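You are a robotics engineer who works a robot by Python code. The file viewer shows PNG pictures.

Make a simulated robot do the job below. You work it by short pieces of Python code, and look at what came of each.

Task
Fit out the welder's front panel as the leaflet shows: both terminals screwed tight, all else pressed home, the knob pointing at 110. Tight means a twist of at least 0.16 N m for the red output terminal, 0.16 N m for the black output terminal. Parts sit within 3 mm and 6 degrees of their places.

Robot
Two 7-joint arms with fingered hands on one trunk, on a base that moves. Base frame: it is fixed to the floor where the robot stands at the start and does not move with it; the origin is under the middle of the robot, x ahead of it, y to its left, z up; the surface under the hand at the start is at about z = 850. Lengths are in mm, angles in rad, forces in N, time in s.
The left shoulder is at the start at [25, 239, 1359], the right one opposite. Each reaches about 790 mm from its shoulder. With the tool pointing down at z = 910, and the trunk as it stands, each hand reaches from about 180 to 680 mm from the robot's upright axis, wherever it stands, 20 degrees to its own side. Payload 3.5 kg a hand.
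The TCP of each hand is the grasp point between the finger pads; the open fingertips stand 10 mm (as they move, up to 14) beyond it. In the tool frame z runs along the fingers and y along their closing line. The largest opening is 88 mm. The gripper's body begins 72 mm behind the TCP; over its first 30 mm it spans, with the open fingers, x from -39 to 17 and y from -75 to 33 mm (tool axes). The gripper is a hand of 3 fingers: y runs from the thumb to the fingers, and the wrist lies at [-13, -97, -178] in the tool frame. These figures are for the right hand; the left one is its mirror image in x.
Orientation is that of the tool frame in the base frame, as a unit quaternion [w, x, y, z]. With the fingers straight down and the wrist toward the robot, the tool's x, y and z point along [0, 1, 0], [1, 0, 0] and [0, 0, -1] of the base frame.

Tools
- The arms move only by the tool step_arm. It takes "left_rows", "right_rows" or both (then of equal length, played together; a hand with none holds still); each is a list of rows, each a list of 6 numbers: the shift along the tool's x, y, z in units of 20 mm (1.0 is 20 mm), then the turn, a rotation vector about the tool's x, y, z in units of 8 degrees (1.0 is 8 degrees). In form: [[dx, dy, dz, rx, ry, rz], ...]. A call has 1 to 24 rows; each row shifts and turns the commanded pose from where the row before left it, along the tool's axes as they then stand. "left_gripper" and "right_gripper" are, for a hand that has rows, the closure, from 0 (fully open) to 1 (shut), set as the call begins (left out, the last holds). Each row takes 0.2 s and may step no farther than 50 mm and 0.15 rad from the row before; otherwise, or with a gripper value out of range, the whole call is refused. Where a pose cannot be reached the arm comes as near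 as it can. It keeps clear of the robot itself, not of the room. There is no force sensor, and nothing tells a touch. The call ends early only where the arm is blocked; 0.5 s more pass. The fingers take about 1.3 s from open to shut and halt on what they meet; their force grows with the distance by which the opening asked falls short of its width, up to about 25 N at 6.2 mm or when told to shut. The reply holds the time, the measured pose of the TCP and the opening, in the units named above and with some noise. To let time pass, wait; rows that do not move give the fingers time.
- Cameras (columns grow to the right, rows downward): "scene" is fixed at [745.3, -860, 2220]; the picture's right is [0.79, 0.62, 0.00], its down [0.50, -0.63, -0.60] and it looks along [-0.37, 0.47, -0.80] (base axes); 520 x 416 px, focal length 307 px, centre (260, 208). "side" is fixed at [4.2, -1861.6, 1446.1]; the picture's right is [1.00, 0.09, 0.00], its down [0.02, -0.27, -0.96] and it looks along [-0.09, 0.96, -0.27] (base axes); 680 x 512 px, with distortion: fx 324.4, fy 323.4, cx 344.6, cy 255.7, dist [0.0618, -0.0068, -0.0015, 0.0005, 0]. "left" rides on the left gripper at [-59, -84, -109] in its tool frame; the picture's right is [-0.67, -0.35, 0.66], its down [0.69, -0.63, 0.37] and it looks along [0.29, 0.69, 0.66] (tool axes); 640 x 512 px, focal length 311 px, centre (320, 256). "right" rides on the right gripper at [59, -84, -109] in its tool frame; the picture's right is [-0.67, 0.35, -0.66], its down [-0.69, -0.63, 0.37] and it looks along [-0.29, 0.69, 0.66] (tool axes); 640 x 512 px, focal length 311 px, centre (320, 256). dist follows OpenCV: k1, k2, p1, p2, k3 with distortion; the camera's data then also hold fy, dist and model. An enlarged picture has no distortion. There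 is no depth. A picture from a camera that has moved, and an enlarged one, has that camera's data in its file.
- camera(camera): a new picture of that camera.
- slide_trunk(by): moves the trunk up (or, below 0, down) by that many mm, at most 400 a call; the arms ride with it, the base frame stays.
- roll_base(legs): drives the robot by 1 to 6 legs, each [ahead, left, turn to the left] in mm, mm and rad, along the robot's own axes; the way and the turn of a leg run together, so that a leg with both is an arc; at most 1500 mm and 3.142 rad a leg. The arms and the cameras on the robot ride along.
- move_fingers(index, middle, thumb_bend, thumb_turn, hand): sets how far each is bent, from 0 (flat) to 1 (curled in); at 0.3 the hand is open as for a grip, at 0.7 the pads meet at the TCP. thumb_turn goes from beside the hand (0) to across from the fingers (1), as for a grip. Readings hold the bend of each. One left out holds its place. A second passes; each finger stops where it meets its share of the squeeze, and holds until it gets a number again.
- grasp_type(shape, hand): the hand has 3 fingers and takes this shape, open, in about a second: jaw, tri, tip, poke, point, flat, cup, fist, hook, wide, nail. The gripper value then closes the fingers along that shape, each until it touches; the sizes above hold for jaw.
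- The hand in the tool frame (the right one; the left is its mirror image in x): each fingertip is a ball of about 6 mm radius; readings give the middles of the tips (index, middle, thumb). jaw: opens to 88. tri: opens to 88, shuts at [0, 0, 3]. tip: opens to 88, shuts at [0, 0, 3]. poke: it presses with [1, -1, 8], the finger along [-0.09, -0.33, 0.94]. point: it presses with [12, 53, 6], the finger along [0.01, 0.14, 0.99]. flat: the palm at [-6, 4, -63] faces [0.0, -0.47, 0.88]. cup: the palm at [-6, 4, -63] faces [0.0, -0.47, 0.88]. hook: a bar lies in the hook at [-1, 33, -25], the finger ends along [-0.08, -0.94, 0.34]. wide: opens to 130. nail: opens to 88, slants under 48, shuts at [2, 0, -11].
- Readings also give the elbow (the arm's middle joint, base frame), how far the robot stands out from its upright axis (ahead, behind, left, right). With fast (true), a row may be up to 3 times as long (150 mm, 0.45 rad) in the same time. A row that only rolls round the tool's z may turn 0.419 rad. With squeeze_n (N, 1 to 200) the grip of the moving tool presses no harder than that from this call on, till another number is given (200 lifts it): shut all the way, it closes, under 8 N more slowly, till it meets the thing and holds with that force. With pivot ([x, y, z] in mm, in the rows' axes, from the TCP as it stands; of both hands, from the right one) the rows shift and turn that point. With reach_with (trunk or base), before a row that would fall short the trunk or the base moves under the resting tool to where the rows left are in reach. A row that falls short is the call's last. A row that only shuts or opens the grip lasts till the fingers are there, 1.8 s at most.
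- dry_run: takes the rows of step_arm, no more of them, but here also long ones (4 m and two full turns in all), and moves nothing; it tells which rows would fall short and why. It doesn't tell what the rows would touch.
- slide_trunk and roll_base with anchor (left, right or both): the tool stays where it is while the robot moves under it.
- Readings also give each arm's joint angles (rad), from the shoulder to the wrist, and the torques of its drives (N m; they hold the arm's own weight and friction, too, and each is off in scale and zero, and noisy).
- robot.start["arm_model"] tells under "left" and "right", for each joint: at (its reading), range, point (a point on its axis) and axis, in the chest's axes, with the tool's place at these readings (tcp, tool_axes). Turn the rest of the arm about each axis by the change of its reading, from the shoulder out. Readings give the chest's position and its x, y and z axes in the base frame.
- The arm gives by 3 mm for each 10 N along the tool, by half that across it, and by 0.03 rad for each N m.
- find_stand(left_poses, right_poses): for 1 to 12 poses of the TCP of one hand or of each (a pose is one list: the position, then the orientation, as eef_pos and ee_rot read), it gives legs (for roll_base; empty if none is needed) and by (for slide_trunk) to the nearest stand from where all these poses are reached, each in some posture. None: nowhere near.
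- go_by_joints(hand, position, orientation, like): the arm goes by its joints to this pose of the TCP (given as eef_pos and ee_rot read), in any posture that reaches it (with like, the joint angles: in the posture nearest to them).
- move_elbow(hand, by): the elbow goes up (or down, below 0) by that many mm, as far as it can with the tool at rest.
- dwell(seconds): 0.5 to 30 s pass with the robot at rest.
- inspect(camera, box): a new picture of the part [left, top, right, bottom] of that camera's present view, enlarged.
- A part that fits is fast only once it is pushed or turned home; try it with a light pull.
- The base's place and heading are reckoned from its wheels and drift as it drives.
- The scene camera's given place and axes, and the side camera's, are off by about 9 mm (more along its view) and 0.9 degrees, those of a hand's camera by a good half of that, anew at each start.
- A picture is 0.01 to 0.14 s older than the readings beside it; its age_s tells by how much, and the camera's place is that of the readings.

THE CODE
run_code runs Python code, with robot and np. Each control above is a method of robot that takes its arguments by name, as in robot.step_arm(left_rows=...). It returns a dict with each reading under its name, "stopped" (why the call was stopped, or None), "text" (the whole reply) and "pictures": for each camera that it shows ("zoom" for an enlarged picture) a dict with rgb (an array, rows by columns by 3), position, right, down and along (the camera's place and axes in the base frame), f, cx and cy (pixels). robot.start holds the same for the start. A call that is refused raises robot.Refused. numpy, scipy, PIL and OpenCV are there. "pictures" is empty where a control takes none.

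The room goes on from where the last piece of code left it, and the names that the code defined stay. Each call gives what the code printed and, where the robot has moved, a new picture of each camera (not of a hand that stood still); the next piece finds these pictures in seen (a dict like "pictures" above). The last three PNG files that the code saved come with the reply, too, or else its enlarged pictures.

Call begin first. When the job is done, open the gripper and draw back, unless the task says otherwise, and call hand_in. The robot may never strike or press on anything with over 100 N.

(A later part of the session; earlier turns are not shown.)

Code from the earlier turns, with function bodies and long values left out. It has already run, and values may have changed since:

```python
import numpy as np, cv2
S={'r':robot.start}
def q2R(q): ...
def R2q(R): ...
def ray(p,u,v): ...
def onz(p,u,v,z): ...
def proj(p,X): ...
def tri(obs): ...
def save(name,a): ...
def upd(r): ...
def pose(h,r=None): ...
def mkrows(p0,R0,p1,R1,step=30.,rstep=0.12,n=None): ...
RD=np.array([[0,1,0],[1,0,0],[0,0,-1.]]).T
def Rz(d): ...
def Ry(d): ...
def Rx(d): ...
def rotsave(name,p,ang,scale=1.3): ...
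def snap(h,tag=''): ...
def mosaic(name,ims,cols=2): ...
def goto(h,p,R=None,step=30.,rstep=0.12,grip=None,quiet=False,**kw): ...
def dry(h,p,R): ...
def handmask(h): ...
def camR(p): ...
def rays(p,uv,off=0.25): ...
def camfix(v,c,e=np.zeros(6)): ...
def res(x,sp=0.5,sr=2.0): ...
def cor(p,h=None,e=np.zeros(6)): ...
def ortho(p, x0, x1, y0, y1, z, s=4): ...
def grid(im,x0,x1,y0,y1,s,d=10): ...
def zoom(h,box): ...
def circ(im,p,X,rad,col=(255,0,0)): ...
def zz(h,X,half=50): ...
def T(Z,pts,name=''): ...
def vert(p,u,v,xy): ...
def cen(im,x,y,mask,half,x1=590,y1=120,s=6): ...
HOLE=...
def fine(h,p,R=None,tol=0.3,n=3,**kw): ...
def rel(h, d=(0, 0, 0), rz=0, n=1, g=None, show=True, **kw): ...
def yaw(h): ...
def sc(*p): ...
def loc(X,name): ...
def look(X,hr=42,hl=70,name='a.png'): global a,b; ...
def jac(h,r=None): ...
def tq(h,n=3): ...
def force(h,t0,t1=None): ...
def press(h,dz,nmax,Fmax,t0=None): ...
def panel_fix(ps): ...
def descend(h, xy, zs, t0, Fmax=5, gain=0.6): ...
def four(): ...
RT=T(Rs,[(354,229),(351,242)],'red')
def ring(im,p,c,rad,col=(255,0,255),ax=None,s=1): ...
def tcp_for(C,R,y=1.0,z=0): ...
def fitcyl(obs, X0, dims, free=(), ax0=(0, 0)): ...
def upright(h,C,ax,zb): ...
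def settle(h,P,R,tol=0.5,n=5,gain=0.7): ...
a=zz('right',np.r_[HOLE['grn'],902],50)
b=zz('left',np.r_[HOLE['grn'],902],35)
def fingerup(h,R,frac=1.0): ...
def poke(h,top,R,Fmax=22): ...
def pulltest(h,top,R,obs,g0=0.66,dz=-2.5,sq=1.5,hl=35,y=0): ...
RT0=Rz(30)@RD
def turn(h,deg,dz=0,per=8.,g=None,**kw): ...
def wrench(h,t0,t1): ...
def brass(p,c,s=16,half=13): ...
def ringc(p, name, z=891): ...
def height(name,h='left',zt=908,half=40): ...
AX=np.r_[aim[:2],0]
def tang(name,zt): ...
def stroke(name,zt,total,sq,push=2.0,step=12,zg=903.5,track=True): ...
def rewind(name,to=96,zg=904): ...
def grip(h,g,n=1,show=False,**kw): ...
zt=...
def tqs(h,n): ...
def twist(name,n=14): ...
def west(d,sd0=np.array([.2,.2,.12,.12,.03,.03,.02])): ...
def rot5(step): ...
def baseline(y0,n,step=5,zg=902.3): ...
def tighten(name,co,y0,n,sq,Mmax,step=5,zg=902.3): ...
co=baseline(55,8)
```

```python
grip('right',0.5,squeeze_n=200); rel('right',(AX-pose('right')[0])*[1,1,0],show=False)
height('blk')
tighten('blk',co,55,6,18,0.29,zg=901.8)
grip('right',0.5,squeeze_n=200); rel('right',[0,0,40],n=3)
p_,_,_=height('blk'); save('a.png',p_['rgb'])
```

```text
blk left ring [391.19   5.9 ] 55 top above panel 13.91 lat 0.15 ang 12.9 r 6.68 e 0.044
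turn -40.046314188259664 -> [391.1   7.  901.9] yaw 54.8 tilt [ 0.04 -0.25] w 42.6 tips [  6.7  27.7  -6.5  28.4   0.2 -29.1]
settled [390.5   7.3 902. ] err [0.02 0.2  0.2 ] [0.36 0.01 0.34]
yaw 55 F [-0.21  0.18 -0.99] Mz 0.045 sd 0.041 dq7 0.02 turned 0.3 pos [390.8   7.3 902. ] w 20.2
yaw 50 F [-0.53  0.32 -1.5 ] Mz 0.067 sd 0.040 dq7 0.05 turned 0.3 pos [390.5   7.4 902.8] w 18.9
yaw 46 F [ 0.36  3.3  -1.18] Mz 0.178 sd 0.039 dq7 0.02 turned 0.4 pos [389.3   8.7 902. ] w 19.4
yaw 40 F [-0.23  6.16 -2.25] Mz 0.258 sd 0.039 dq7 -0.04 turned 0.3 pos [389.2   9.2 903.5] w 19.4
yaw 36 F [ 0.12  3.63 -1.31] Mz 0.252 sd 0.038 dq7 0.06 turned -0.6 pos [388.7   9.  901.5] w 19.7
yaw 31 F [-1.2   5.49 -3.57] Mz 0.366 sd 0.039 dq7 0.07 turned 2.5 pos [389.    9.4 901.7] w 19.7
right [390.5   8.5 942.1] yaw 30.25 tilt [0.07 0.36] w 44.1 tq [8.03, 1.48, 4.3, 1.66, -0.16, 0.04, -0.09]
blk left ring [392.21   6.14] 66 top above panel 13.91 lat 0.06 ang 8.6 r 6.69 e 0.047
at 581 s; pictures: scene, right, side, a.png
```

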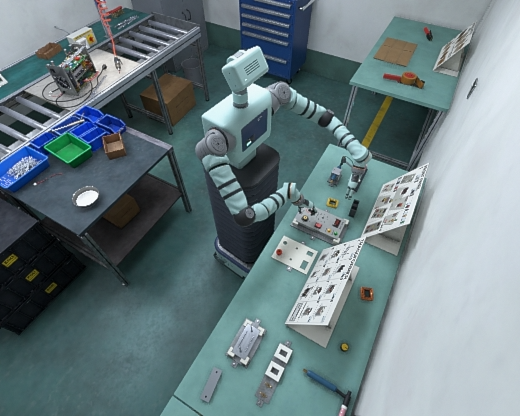

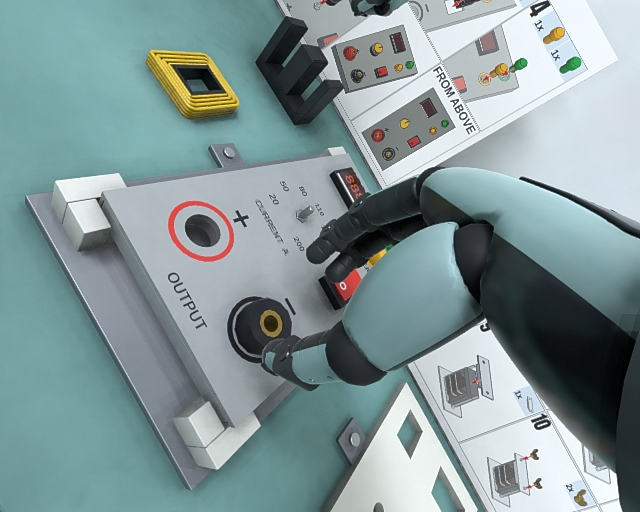

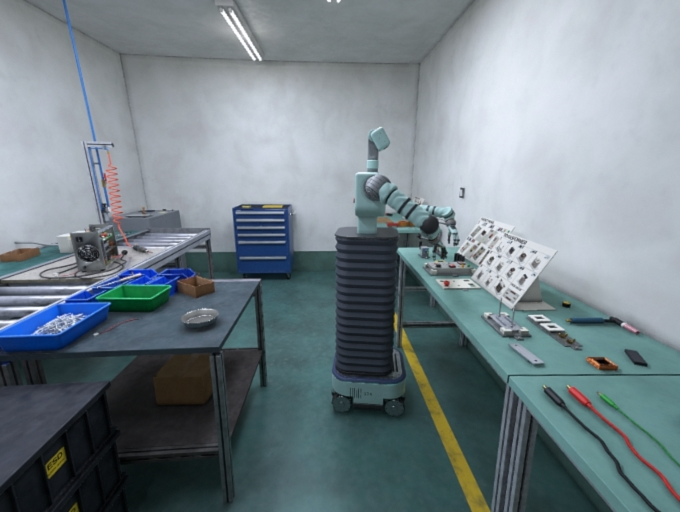

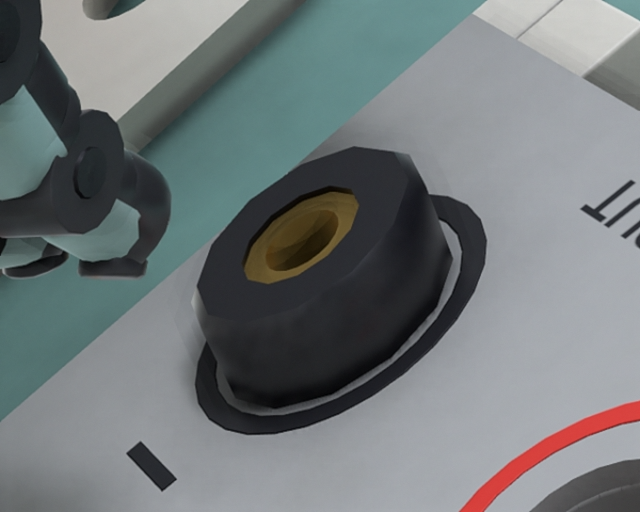

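```python
goto('right',[390,-80,970],RT0); grip('right',0.46)
goto('right',tcp_for(RT,RT0,y=-0.5,z=60),RT0)
goto('right',tcp_for(RT,RT0,y=-0.5,z=14),RT0,step=12)
settle('right',tcp_for(RT,RT0,y=-0.5,z=-3),RT0,tol=0.6)
a0=zz('right',RT,75)
grip('right',1.0,squeeze_n=5); grip('right',1.0,n=3,squeeze_n=10,show=True)
a1=zz('right',RT,75); mosaic('b.png',[a0,a1])
print(RT-pose('right')[0])
rel('right',[0,0,16],n=4); rel('right',[0,0,70],n=3)
goto('right',np.r_[HOLE['red'],962],RT0)
goto('right',np.r_[HOLE['red'],925],RT0,step=10)
for sgn in (1,-1): print(robot.dry_run(right_rows=[[0,0,0,0,0,sgn*1.0]]*12)['text'])
look(np.r_[HOLE['red'],910],hr=75,hl=55)
```

```text
right at [388.1 -80.  969.7] err [-1.9  0.  -0.3] roterr [-0.04  0.16  0.25] w 44.1
right at [ 393.1 -229.   941.7] err [ 1.96 -0.51  0.62] roterr [ 0.1  -0.06 -0.1 ] w 46.9
right at [ 390.7 -227.   894.8] err [-0.44  1.49 -0.28] roterr [ 0.06  0.1  -0.1 ] w 46.9
settled [ 390.9 -228.2  876.6] err [-0.24  0.29 -1.48] [ 0.1  -0.06 -0.16]
grip 1.0 w 21.8 [[6.9, 15.8, 3.7], [-6.5, 17.1, 3.1], [0.8, -20.7, 3.1]] [391.2, -228.7, 876.6]
[-0.5  -0.04  4.48]
right [ 391.1 -228.9  893.7] yaw 29.9 tilt [0.06 0.1 ] w 21.7 tq [6.76, 6.62, 3.58, 1.45, -0.06, 0.2, -0.07]
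right [ 391.  -229.8  963.9] yaw 29.84 tilt [0.06 0.1 ] w 21.7 tq [6.86, 5.8, 3.82, 0.92, -0.06, 0.21, -0.08]
right at [383.2  71.6 961.5] err [ 0.68  1.27 -0.5 ] roterr [-0.16 -0.04 -0.1 ] w 21.8
right at [380.7  69.5 923. ] err [-1.82 -0.83 -2.  ] roterr [-0.3   0.17  0.41] w 21.7
right hand would fall short: row 11, 12 (row 11: the arm would meet the robot's body; short by 0.0 mm and 0.105 rad; the last pose is in reach with the trunk moved by -50.0 mm; with reach_with the robot looks for a place from which the rows are in reach)
right fingertips at the last pose, as now bent (base frame): [[394.0, 59.0, 921.0], [381.0, 52.0, 921.0], [373.0, 88.0, 921.0]]
every row is in reach
right fingertips at the last pose, as now bent (base frame): [[367.0, 78.0, 921.0], [379.0, 87.0, 921.0], [393.0, 53.0, 921.0]]
at 599 s; pictures: scene, right, side, b.png, a.png
```

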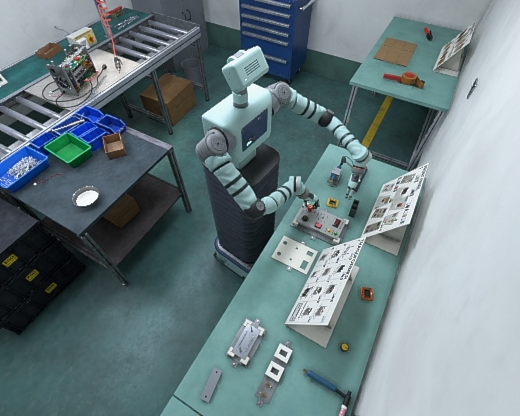

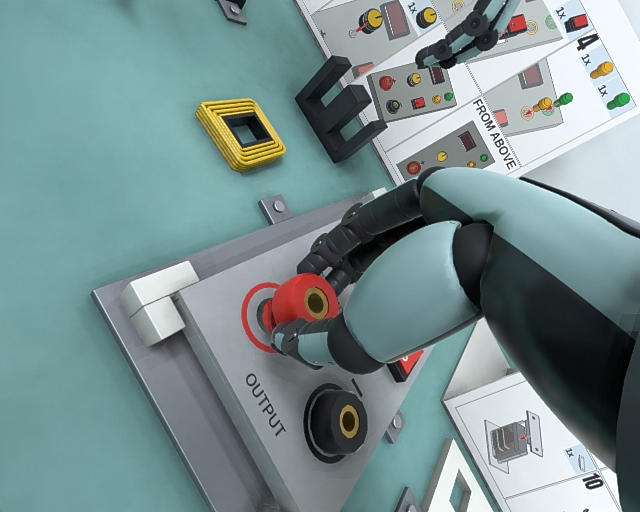

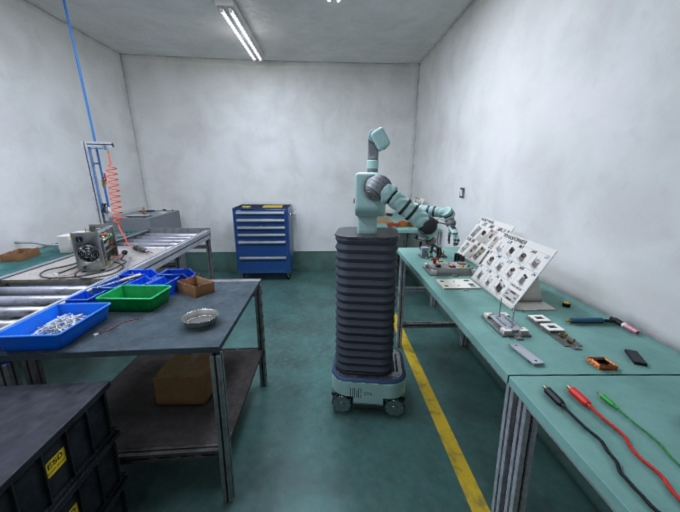

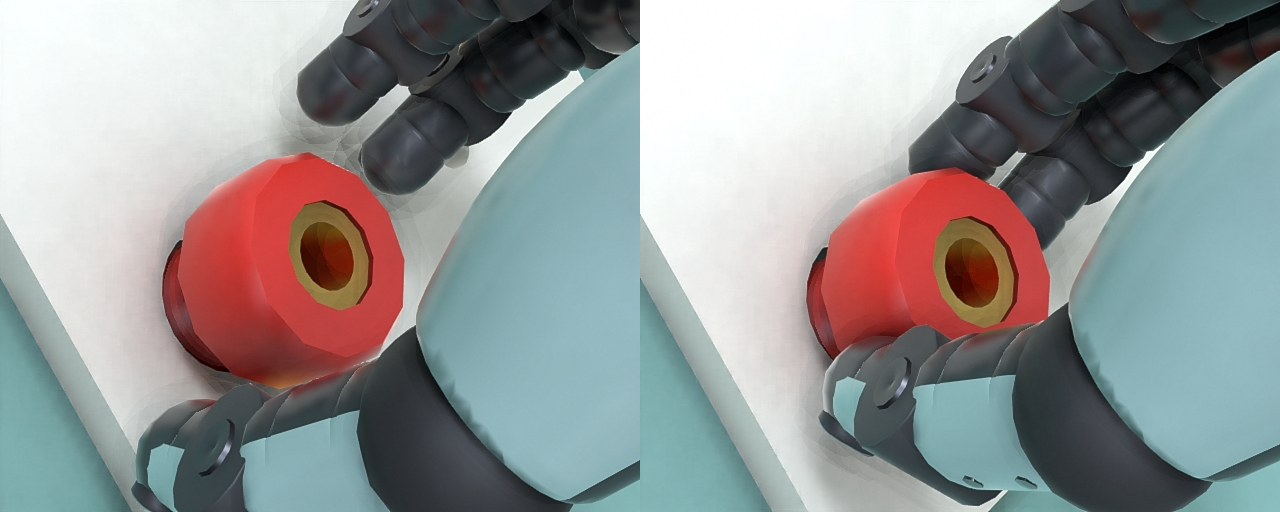

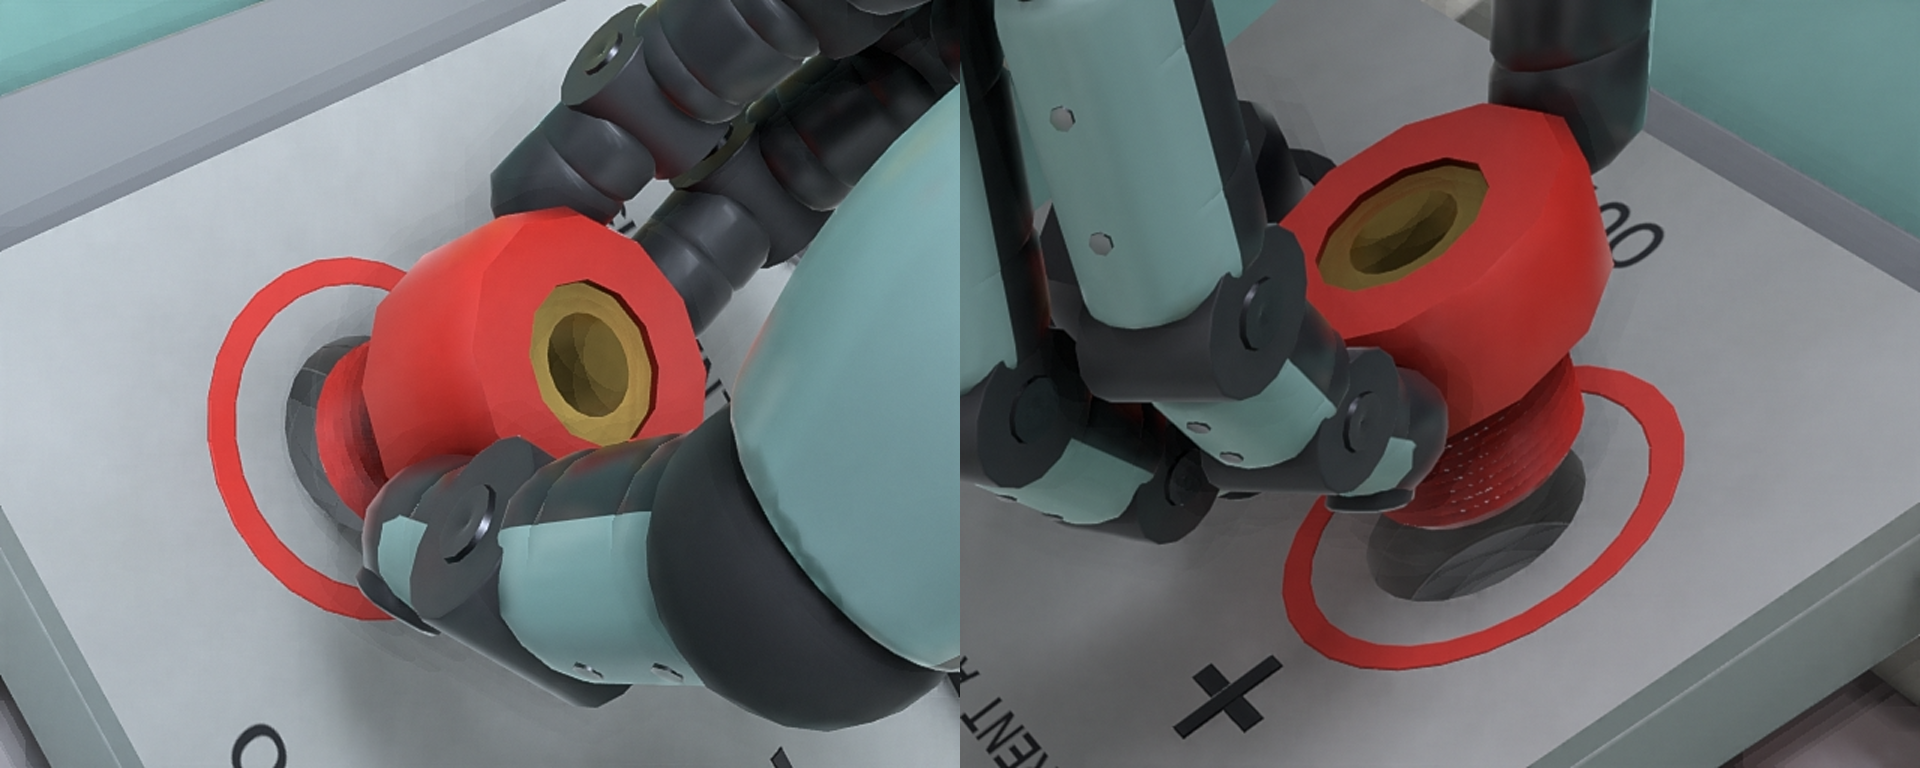

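```python
Ct=T([a,b],sc((588,364),(443,231)),'top')
ra,rb=ringc(a,'red'),ringc(b,'red'); print(ra,rb)
H=T([a,b],[proj(a,ra[0]),proj(b,rb[0])],'hole')
p,R=pose('right'); print('top-tcp',Ct-p)
ims=[]
for z in (a,b):
    im=cv2.resize(z['rgb'],None,fx=1.5,fy=1.5,interpolation=cv2.INTER_CUBIC)
    for dz,r_ in [(0,4.5),(-14,14.5),(-29,9.5)]: ring(im,z,Ct+[0,0,dz],r_,(255,255,0),s=1.5)
    ring(im,z,H,10.3,(0,255,0),s=1.5); ims.append(im)
mosaic('b.png',ims)
aim=p+np.r_[(H-Ct)[:2],0]; print(aim)
settle('right',np.r_[aim[:2],919],RT0,tol=0.5)
look(np.r_[HOLE['red'],906],hr=75,hl=55)
```

```text
top [380.64  68.5  927.59] [0.58 0.58]
(array([382.24,  70.3 , 891.  ]), 59) (array([383.74,  69.7 , 891.  ]), 68)
hole [383.28  69.88 890.48] [0.66 0.66]
top-tcp [-0.06 -1.    4.59]
[383.34  70.88 923.  ]
settled [383.6  70.7 919.4] err [ 0.26 -0.18  0.4 ] [-0.02 -0.26 -0.1 ]
at 601 s; pictures: scene, right, side, b.png, a.png
```

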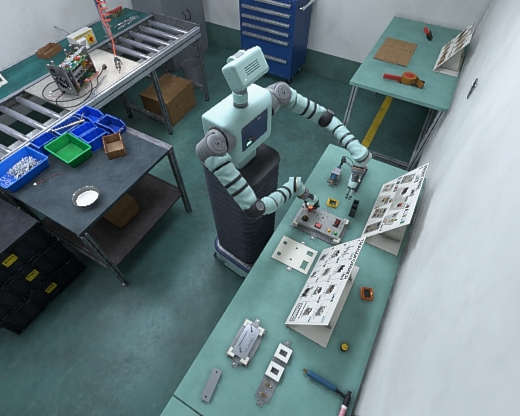

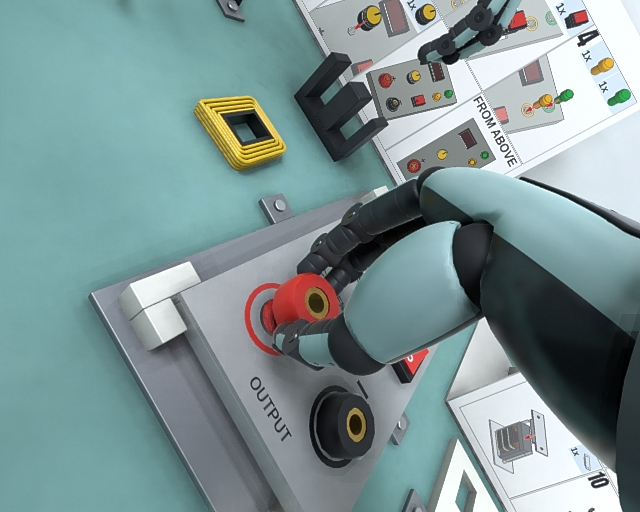

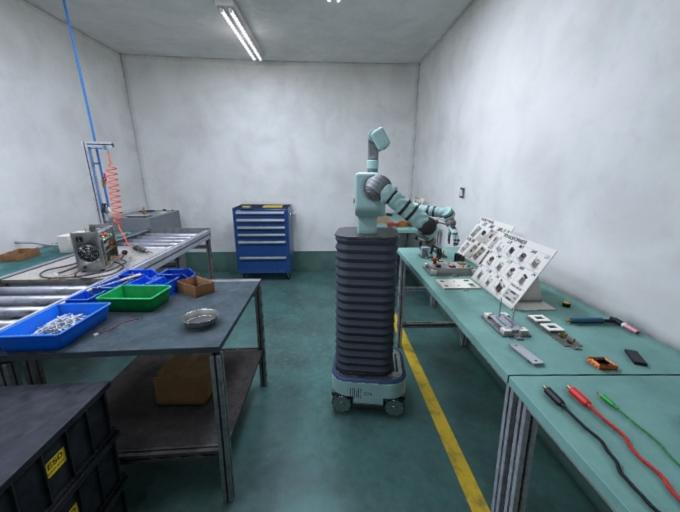

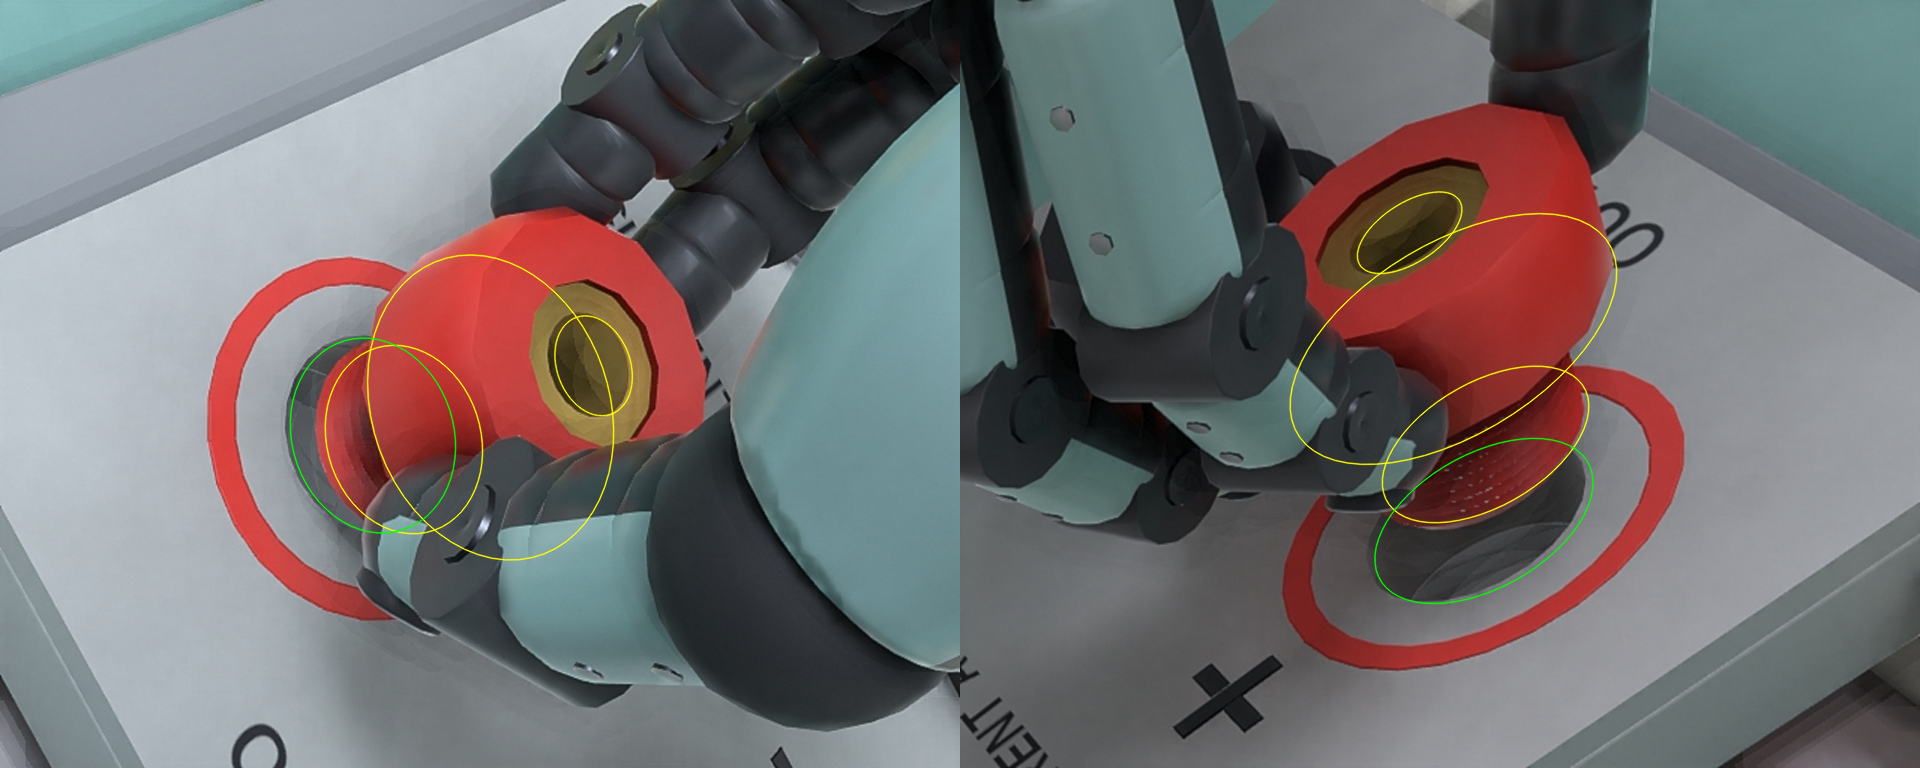

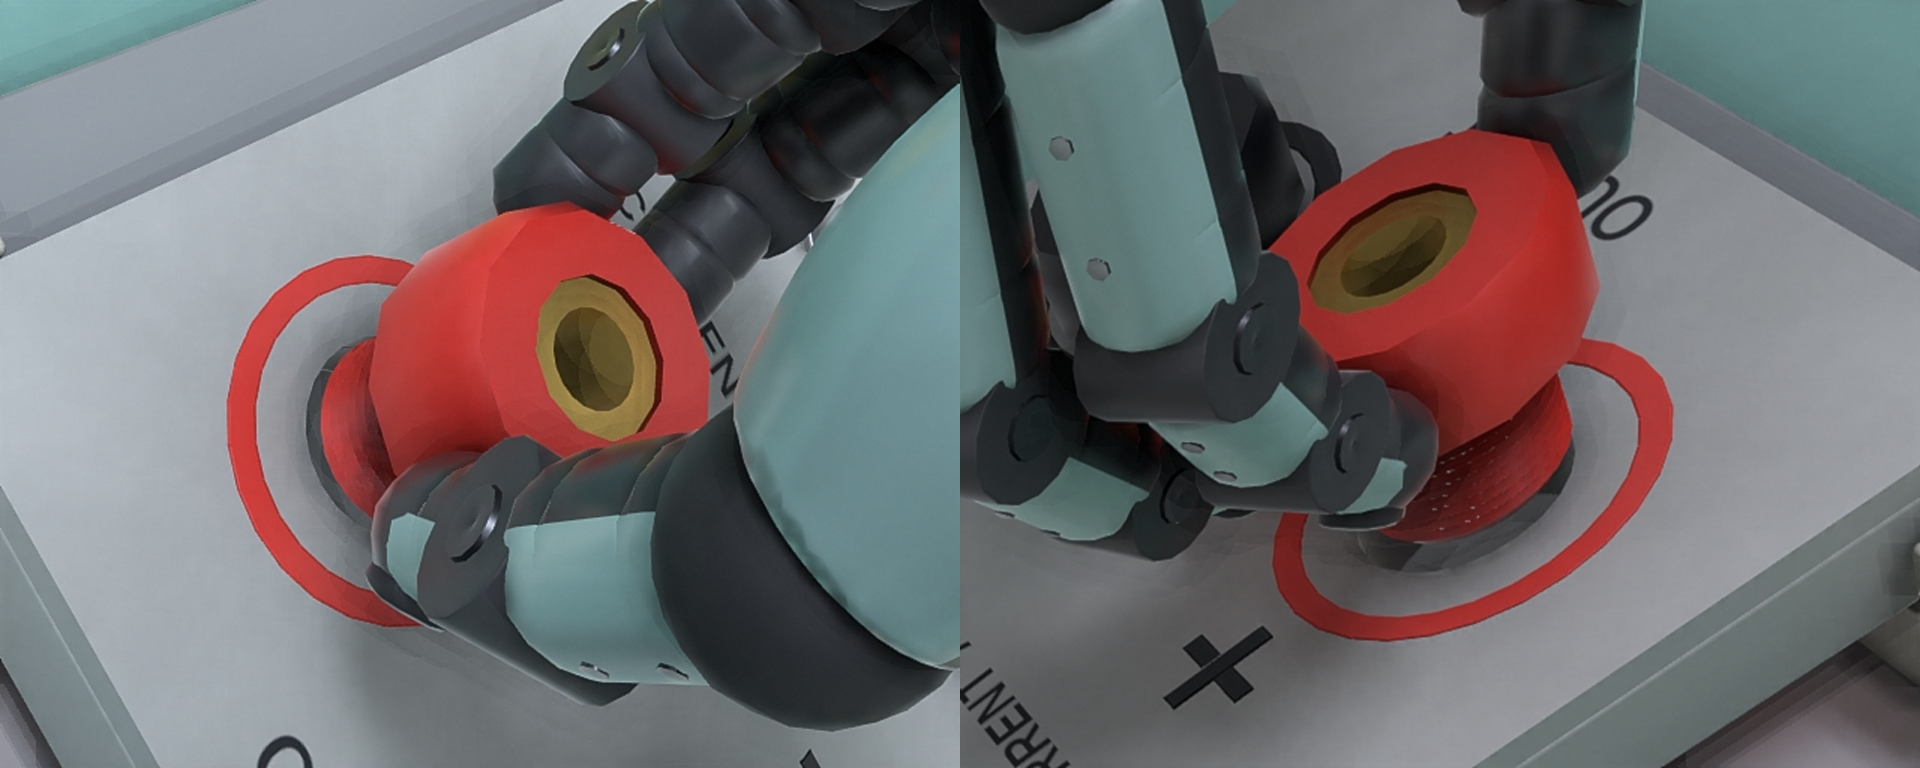

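```python
aim=pose('right')[0]+[0.4,0,0]
t0=tq('right',3)
descend('right',aim,[-1.5]*9+[-1.2]*5,t0,Fmax=2.5,gain=0.4)
look(np.r_[HOLE['red'],903],hr=75,hl=55)
```

```text
pos [383.1  70.6 917.8] F [-0.11 -0.11  0.12] w 21.9
pos [382.9  71.4 915.7] F [-0.24 -0.22  0.32] w 21.9
pos [384.1  71.6 914.8] F [-0.19 -0.39  0.5 ] w 21.9
pos [383.7  69.9 913.8] F [-0.05  0.24  0.19] w 21.9
pos [384.2  69.5 911.6] F [-0.28 -0.17  0.56] w 21.9
pos [384.8  71.7 909.5] F [-0.14 -0.07 -0.03] w 21.9
pos [383.   70.7 907.9] F [-0.28 -0.4   0.65] w 21.9
pos [384.2  71.4 905.9] F [-0.12 -0.    0.19] w 21.9
pos [382.9  70.7 906.2] F [-0.3   0.66 -0.18] w 22.0
pos [383.1  70.4 906.1] F [-1.01  0.41  1.47] w 20.0
pos [383.6  71.3 904.6] F [-1.43 -0.49  3.21] w 21.3
at 608 s; pictures: scene, right, side, a.png
```

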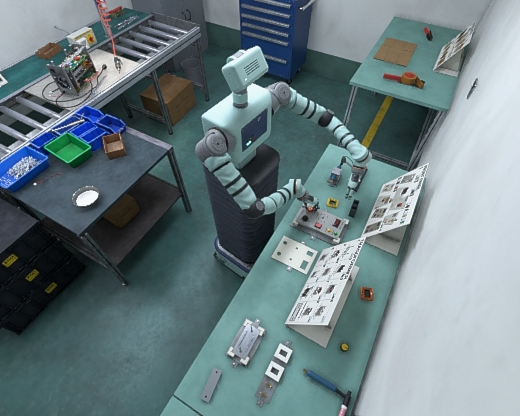

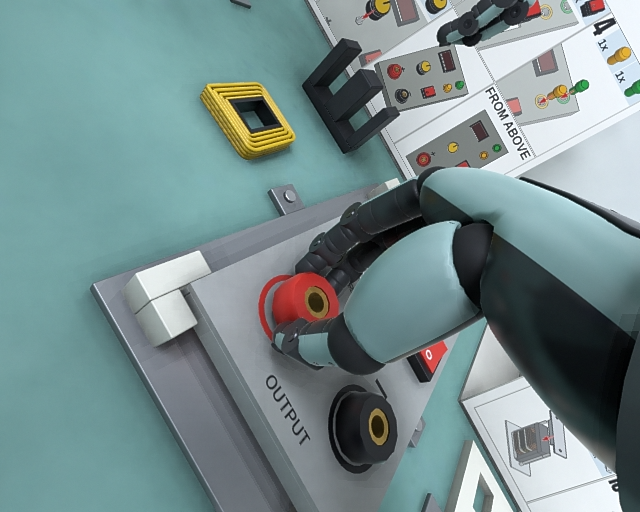

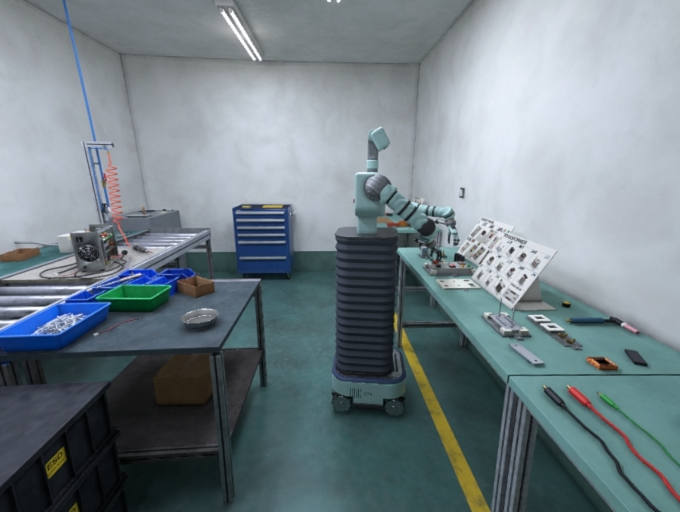

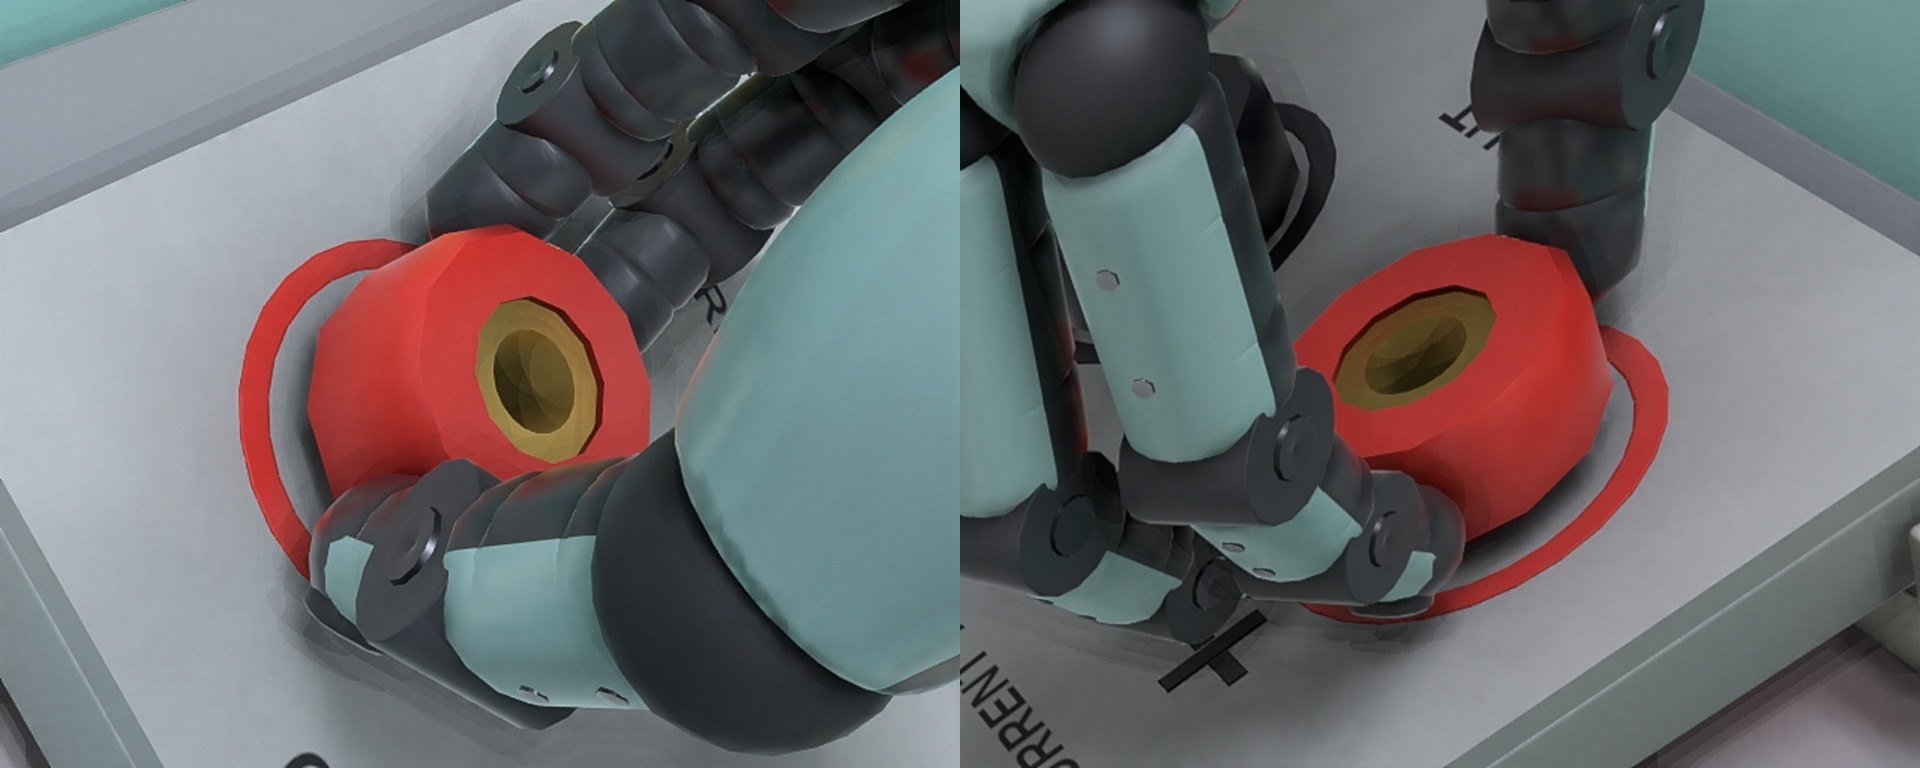

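```python
height.__defaults__=('left',907,52)
AX=np.r_[aim[:2],0]-[0.3,0,0]
height('red')
turn('right',27,0.2); turn('right',27,0.2)
_,hh,_=height('red'); zt=891+hh
for i in range(3):
    rewind('red'); sl=stroke('red',zt,120,8,push=1.5,zg=903.5); _,hh,_=height('red'); zt=891+hh
    if sl: break
look(np.r_[HOLE['red'],903],hr=75,hl=55)
```

```text
red left ring [383.64  69.85] 39 top above panel 18.36 lat 0.13 ang 8.2 r 6.92 e 0.037
turn 27 -> [383.8  71.2 903.7] yaw 2.6 tilt [-0.    0.16] w 21.9 tips [  8.7  15.2  -8.4  16.3  -0.9 -20. ]
turn 27 -> [383.9  70.9 903.2] yaw -24.1 tilt [-0.06  0.1 ] w 20.3 tips [  6.8  15.1  -8.4  16.3   0.8 -18.5]
red left ring [383.55  70.2 ] 41 top above panel 18.22 lat 0.01 ang 18.0 r 6.98 e 0.036
red left ring [383.67  70.3 ] 48 top above panel 18.19 lat 0.03 ang 18.6 r 6.96 e 0.038
turn -120.08198024863601 -> [383.1  71.7 905.2] yaw 95.7 tilt [0.1  0.35] w 44.4 tips [  8.2  28.3  -7.5  27.7  -0.2 -29.3]
settled [383.7  71.2 903.1] err [ 0.   0.5 -0.4] [-0.58  0.09  0.23]
[(84, np.float64(-7.8)), (72, np.float64(-12.9)), (60, np.float64(-11.2)), (48, np.float64(-11.4)), (36, np.float64(-13.7)), (24, np.float64(-10.9)), (12, np.float64(-11.0)), (0, np.float64(-11.4)), (-12, np.float64(-11.6)), (-24, np.float64(-11.6))] total -113 pos [384.1  70.5 901.4] w 21.5
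red left ring [383.59  70.52] 38 top above panel 17.75 lat 0.02 ang 24.0 r 6.95 e 0.038
red left ring [383.52  70.58] 56 top above panel 17.74 lat 0.06 ang 23.3 r 6.95 e 0.033
turn -120.08143808149194 -> [383.   70.2 901.8] yaw 96.2 tilt [ 0.13 -0.22] w 42.5 tips [  8.7  26.5  -7.   28.2   0.1 -29.1]
settled [382.9  71.6 903.6] err [-0.8  0.9  0.1] [-0.23 -0.01 -0.11]
[(84, np.float64(-10.8)), (72, np.float64(-11.9)), (60, np.float64(-14.5)), (48, np.float64(-9.4)), (36, np.float64(-11.3)), (24, np.float64(-11.3)), (12, np.float64(-14.1)), (0, np.float64(-12.0)), (-12, np.float64(-13.3)), (-24, np.float64(-11.2))] total -120 pos [384.   71.2 902.7] w 22.2
red left ring [383.43  70.54] 37 top above panel 17.26 lat 0.05 ang 23.7 r 6.94 e 0.036
red left ring [383.44  70.56] 54 top above panel 17.23 lat 0.10 ang 23.6 r 6.91 e 0.038
turn -120.08202701373246 -> [386.   69.6 905.1] yaw 96.2 tilt [ 0.01 -0.23] w 44.1 tips [  6.7  27.1  -7.7  27.7   0.6 -28.8]
settled [383.6  71.1 904. ] err [-0.1  0.4  0.5] [-0.01  0.11 -0.11]
[(84, np.float64(-9.6)), (72, np.float64(-12.4)), (60, np.float64(-12.1)), (48, np.float64(-11.9)), (36, np.float64(-12.6)), (24, np.float64(-12.8)), (12, np.float64(-11.2)), (0, np.float64(-11.2)), (-12, np.float64(-12.0)), (-24, np.float64(-12.1))] total -118 pos [384.1  70.1 902.1] w 21.4
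red left ring [382.87  70.69] 39 top above panel 16.75 lat 0.05 ang 25.9 r 6.92 e 0.038
at 659 s; pictures: scene, right, side, a.png
```

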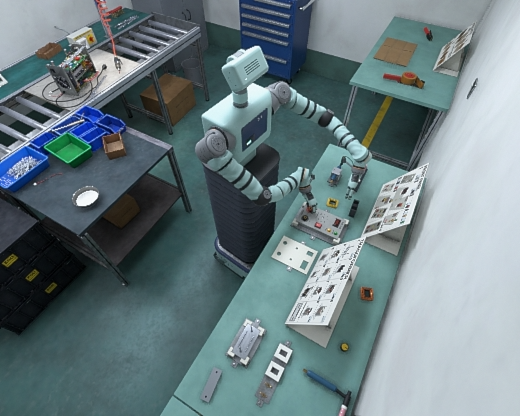

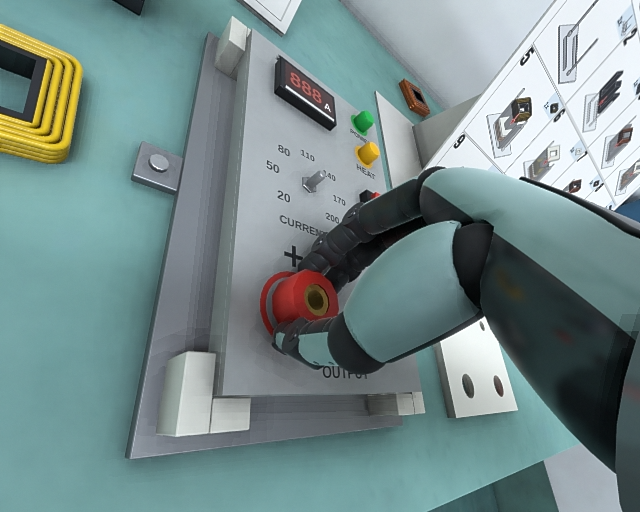

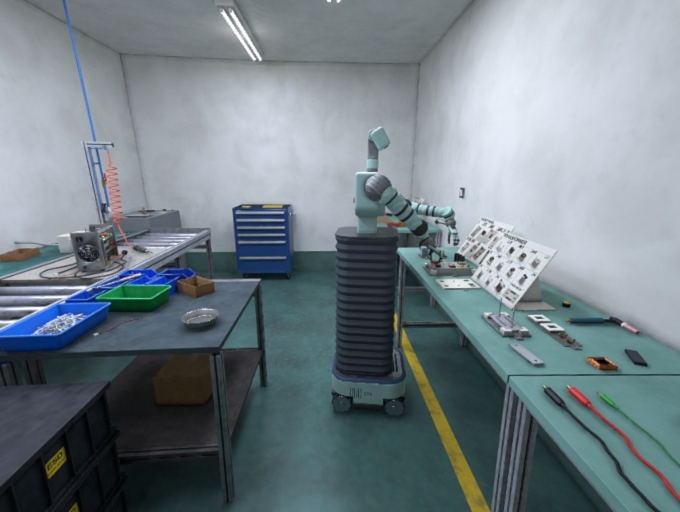

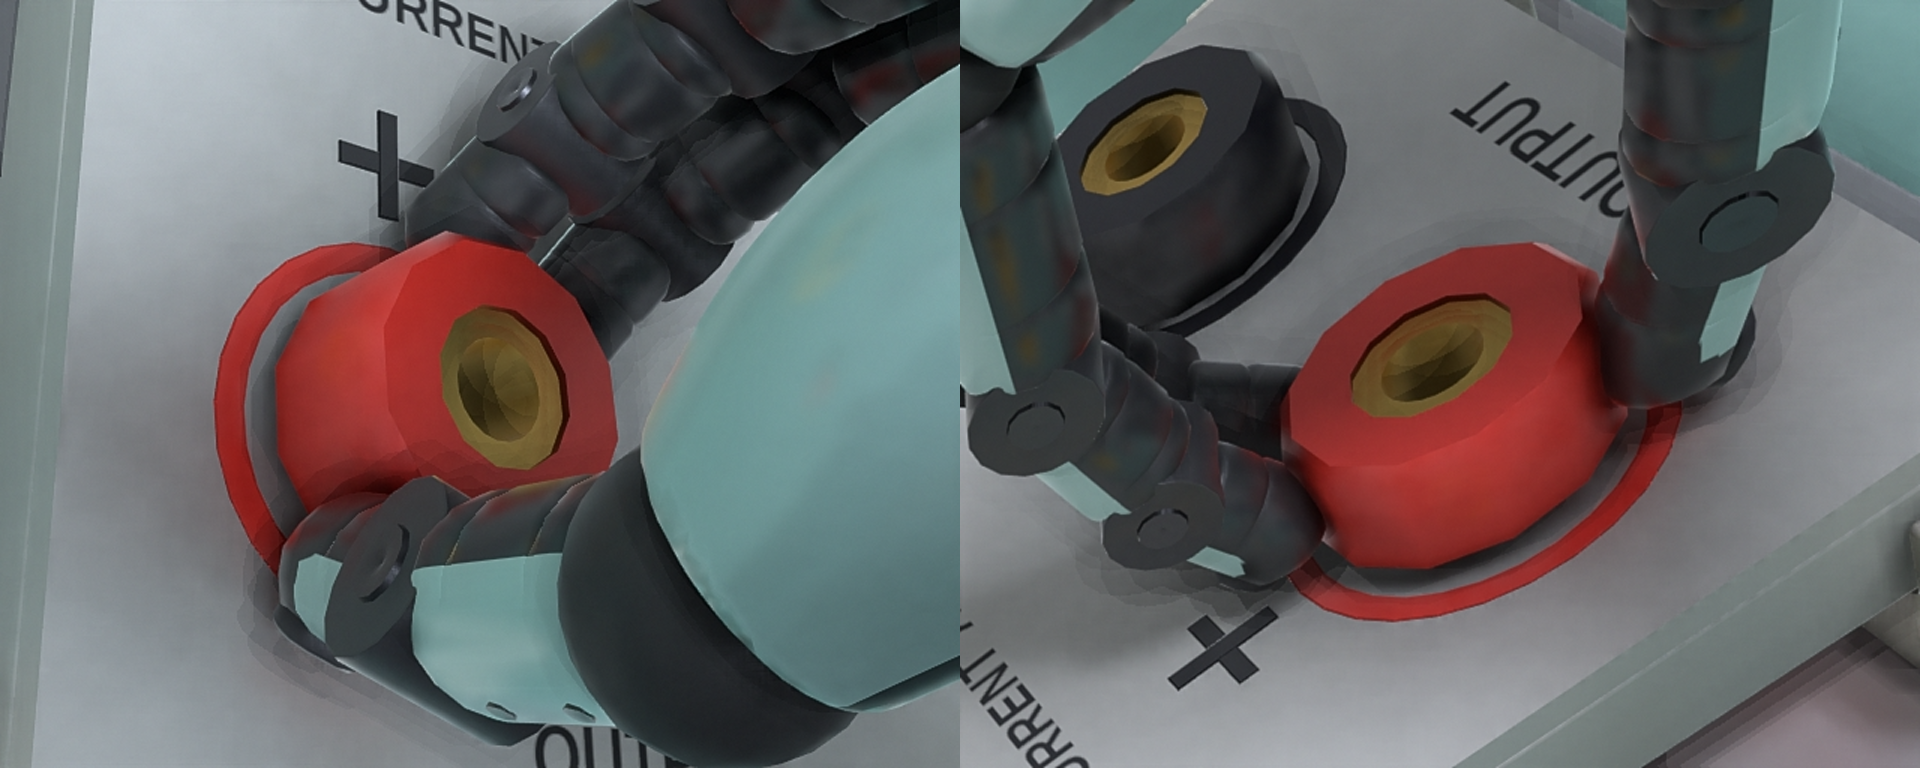

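```python
for i in range(4):
    rewind('red'); sl=stroke('red',zt,120,8,push=1.0,zg=902.8); _,hh,_=height('red'); zt=891+hh
    if sl: break
save('a.png',zz('left',np.r_[HOLE['red'],900],55)['rgb'])
```

```text
red left ring [382.97  70.63] 58 top above panel 16.76 lat 0.10 ang 25.1 r 6.90 e 0.037
turn -119.6685914262822 -> [382.4  70.6 905.6] yaw 95.7 tilt [-0.12  0.11] w 42.9 tips [  6.3  28.3  -7.3  28.2   0.4 -29.2]
settled [383.8  71.3 902.5] err [ 0.1  0.6 -0.3] [-0.01  0.11 -0.11]
[(84, np.float64(-8.2)), (72, np.float64(-12.8)), (60, np.float64(-13.0)), (48, np.float64(-11.2)), (36, np.float64(-11.0)), (24, np.float64(-11.2)), (12, np.float64(-11.6)), (0, np.float64(-11.7)), (-12, np.float64(-12.9)), (-24, np.float64(-13.0))] total -117 pos [384.5  68.9 901.5] w 20.6
red left ring [383.75  70.83] 40 top above panel 16.25 lat 0.03 ang 29.4 r 6.90 e 0.038
red left ring [383.65  70.76] 58 top above panel 16.25 lat 0.06 ang 29.2 r 6.89 e 0.040
turn -120.24018547455302 -> [385.2  71.5 903. ] yaw 95.8 tilt [0.1  0.23] w 43.7 tips [  6.7  28.5  -6.9  27.7   0.  -28.9]
settled [383.6  70.6 902.8] err [-0.1 -0.1  0. ] [ 0.12 -0.11 -0.  ]
[(84, np.float64(-10.9)), (72, np.float64(-13.6)), (60, np.float64(-12.6)), (48, np.float64(-12.3)), (36, np.float64(-11.6)), (24, np.float64(-11.8)), (12, np.float64(-11.6)), (0, np.float64(-12.8)), (-12, np.float64(-11.2)), (-24, np.float64(-11.8))] total -120 pos [383.7  70.1 901.3] w 23.3
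red left ring [382.73  70.13] 35 top above panel 15.76 lat 0.03 ang 29.2 r 6.87 e 0.038
red left ring [382.75  70.15] 57 top above panel 15.74 lat 0.09 ang 29.0 r 6.86 e 0.037
turn -119.92338427641073 -> [384.3  70.  905. ] yaw 96.0 tilt [-0.1  -0.23] w 44.0 tips [  7.4  27.6  -7.9  28.1  -0.5 -29.4]
settled [382.9  70.  903.5] err [-0.8 -0.7  0.7] [ 0.12 -0.11  0.11]
[(84, np.float64(-9.1)), (72, np.float64(-14.2)), (60, np.float64(-11.7)), (48, np.float64(-11.6)), (36, np.float64(-13.9)), (24, np.float64(-8.4)), (12, np.float64(-13.4)), (0, np.float64(-12.3)), (-12, np.float64(-12.2)), (-24, np.float64(-12.4))] total -119 pos [383.3  68.4 903. ] w 22.1
red left ring [383.62  70.65] 40 top above panel 15.28 lat 0.03 ang 30.0 r 6.86 e 0.039
red left ring [383.63  70.73] 58 top above panel 15.26 lat 0.03 ang 29.5 r 6.85 e 0.036
turn -120.24037357907557 -> [384.3  71.2 903.8] yaw 96.2 tilt [-0.01  0.11] w 43.5 tips [  6.9  27.9  -8.6  27.8  -0.7 -28.8]
settled [383.5  71.  902. ] err [-0.2  0.3 -0.8] [-0.01  0.11 -0.  ]
[(84, np.float64(-9.4)), (72, np.float64(-12.5)), (60, np.float64(-12.9)), (48, np.float64(-12.0)), (36, np.float64(-9.5)), (24, np.float64(-11.9)), (12, np.float64(-12.3)), (0, np.float64(-11.6)), (-12, np.float64(-12.2)), (-24, np.float64(-15.0))] total -119 pos [382.6  70.4 901.7] w 23.0
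red left ring [382.65  70.6 ] 34 top above panel 14.76 lat 0.01 ang 0.7 r 6.84 e 0.039
at 722 s; pictures: scene, side, a.png
```

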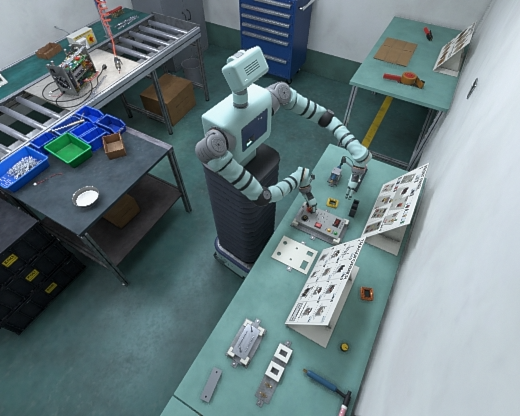

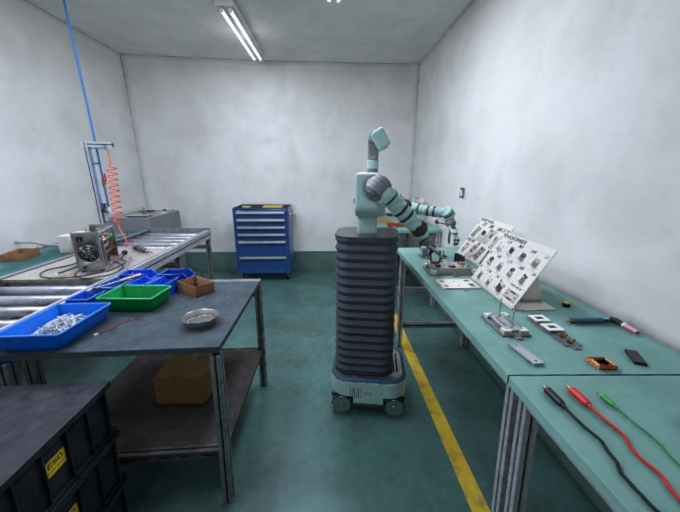

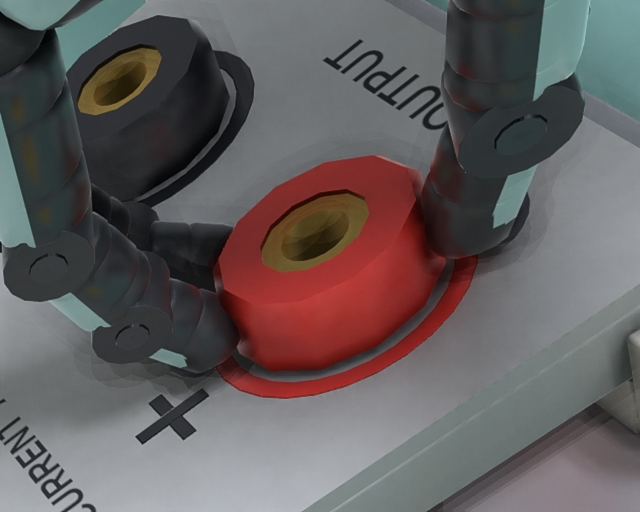

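```python
for i in range(3):
    if sl: break
    rewind('red'); sl=stroke('red',zt,120,8,push=1.0,zg=902.5); _,hh,_=height('red'); zt=891+hh
look(np.r_[HOLE['red'],903],hr=75,hl=55)
```

```text
red left ring [382.68  70.62] 55 top above panel 14.75 lat 0.04 ang 1.5 r 6.83 e 0.042
turn -119.92348319065219 -> [384.1  72.2 903.4] yaw 96.1 tilt [ 0.01 -0.11] w 43.0 tips [  6.6  27.9  -7.1  27.6  -0.2 -29.4]
settled [383.7  71.6 902.8] err [0.  0.9 0.3] [-0.12  0.11 -0.34]
[(84, np.float64(-9.3)), (72, np.float64(-13.2)), (60, np.float64(-13.7)), (48, np.float64(-11.6)), (36, np.float64(-9.1)), (24, np.float64(-12.8)), (12, np.float64(-11.7)), (0, np.float64(-12.0)), (-12, np.float64(-14.2)), (-24, np.float64(-11.7))] total -119 pos [383.4  70.1 902.4] w 21.8
red left ring [383.14  70.62] 37 top above panel 14.27 lat 0.01 ang 2.7 r 6.82 e 0.036
red left ring [383.03  70.7 ] 61 top above panel 14.27 lat 0.04 ang 2.5 r 6.81 e 0.038
turn -119.57312930153364 -> [383.5  71.4 905.7] yaw 95.7 tilt [-0.02  0.34] w 43.3 tips [  8.1  28.6  -7.2  28.    0.1 -28.7]
settled [383.1  69.4 902.8] err [-0.6 -1.3  0.3] [-0.22 -0.24 -0.11]
[(84, np.float64(-9.2)), (71, np.float64(-13.2)), (60, np.float64(-12.4)), (48, np.float64(-11.9)), (36, np.float64(-9.8)), (24, np.float64(-5.1)), (12, np.float64(-3.3)), (0, np.float64(-6.3)), (-12, np.float64(-5.1)), (-24, np.float64(-2.2))] total -79 pos [383.5  70.2 900.9] w 21.5
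red left ring [383.58  70.46] 39 top above panel 13.95 lat 0.00 ang 14.6 r 6.81 e 0.033
red left ring [383.51  70.57] 59 top above panel 13.96 lat 0.00 ang 14.5 r 6.80 e 0.031
turn -120.39825373870492 -> [385.   70.8 904.1] yaw 96.1 tilt [ 0.13 -0.34] w 43.8 tips [  8.2  28.   -7.4  28.    0.  -28.8]
settled [383.3  70.8 902.2] err [-0.4  0.1 -0.3] [ 0.1   0.23 -0.11]
SLIP
[(84, np.float64(0.4)), (72, np.float64(-0.7))] total -0 pos [385.1  71.2 902. ] w 20.6
red left ring [383.45  70.32] 37 top above panel 14.10 lat 4.43 ang 0.1 r 3.20 e 0.209
at 765 s; pictures: scene, right, side, a.png
```

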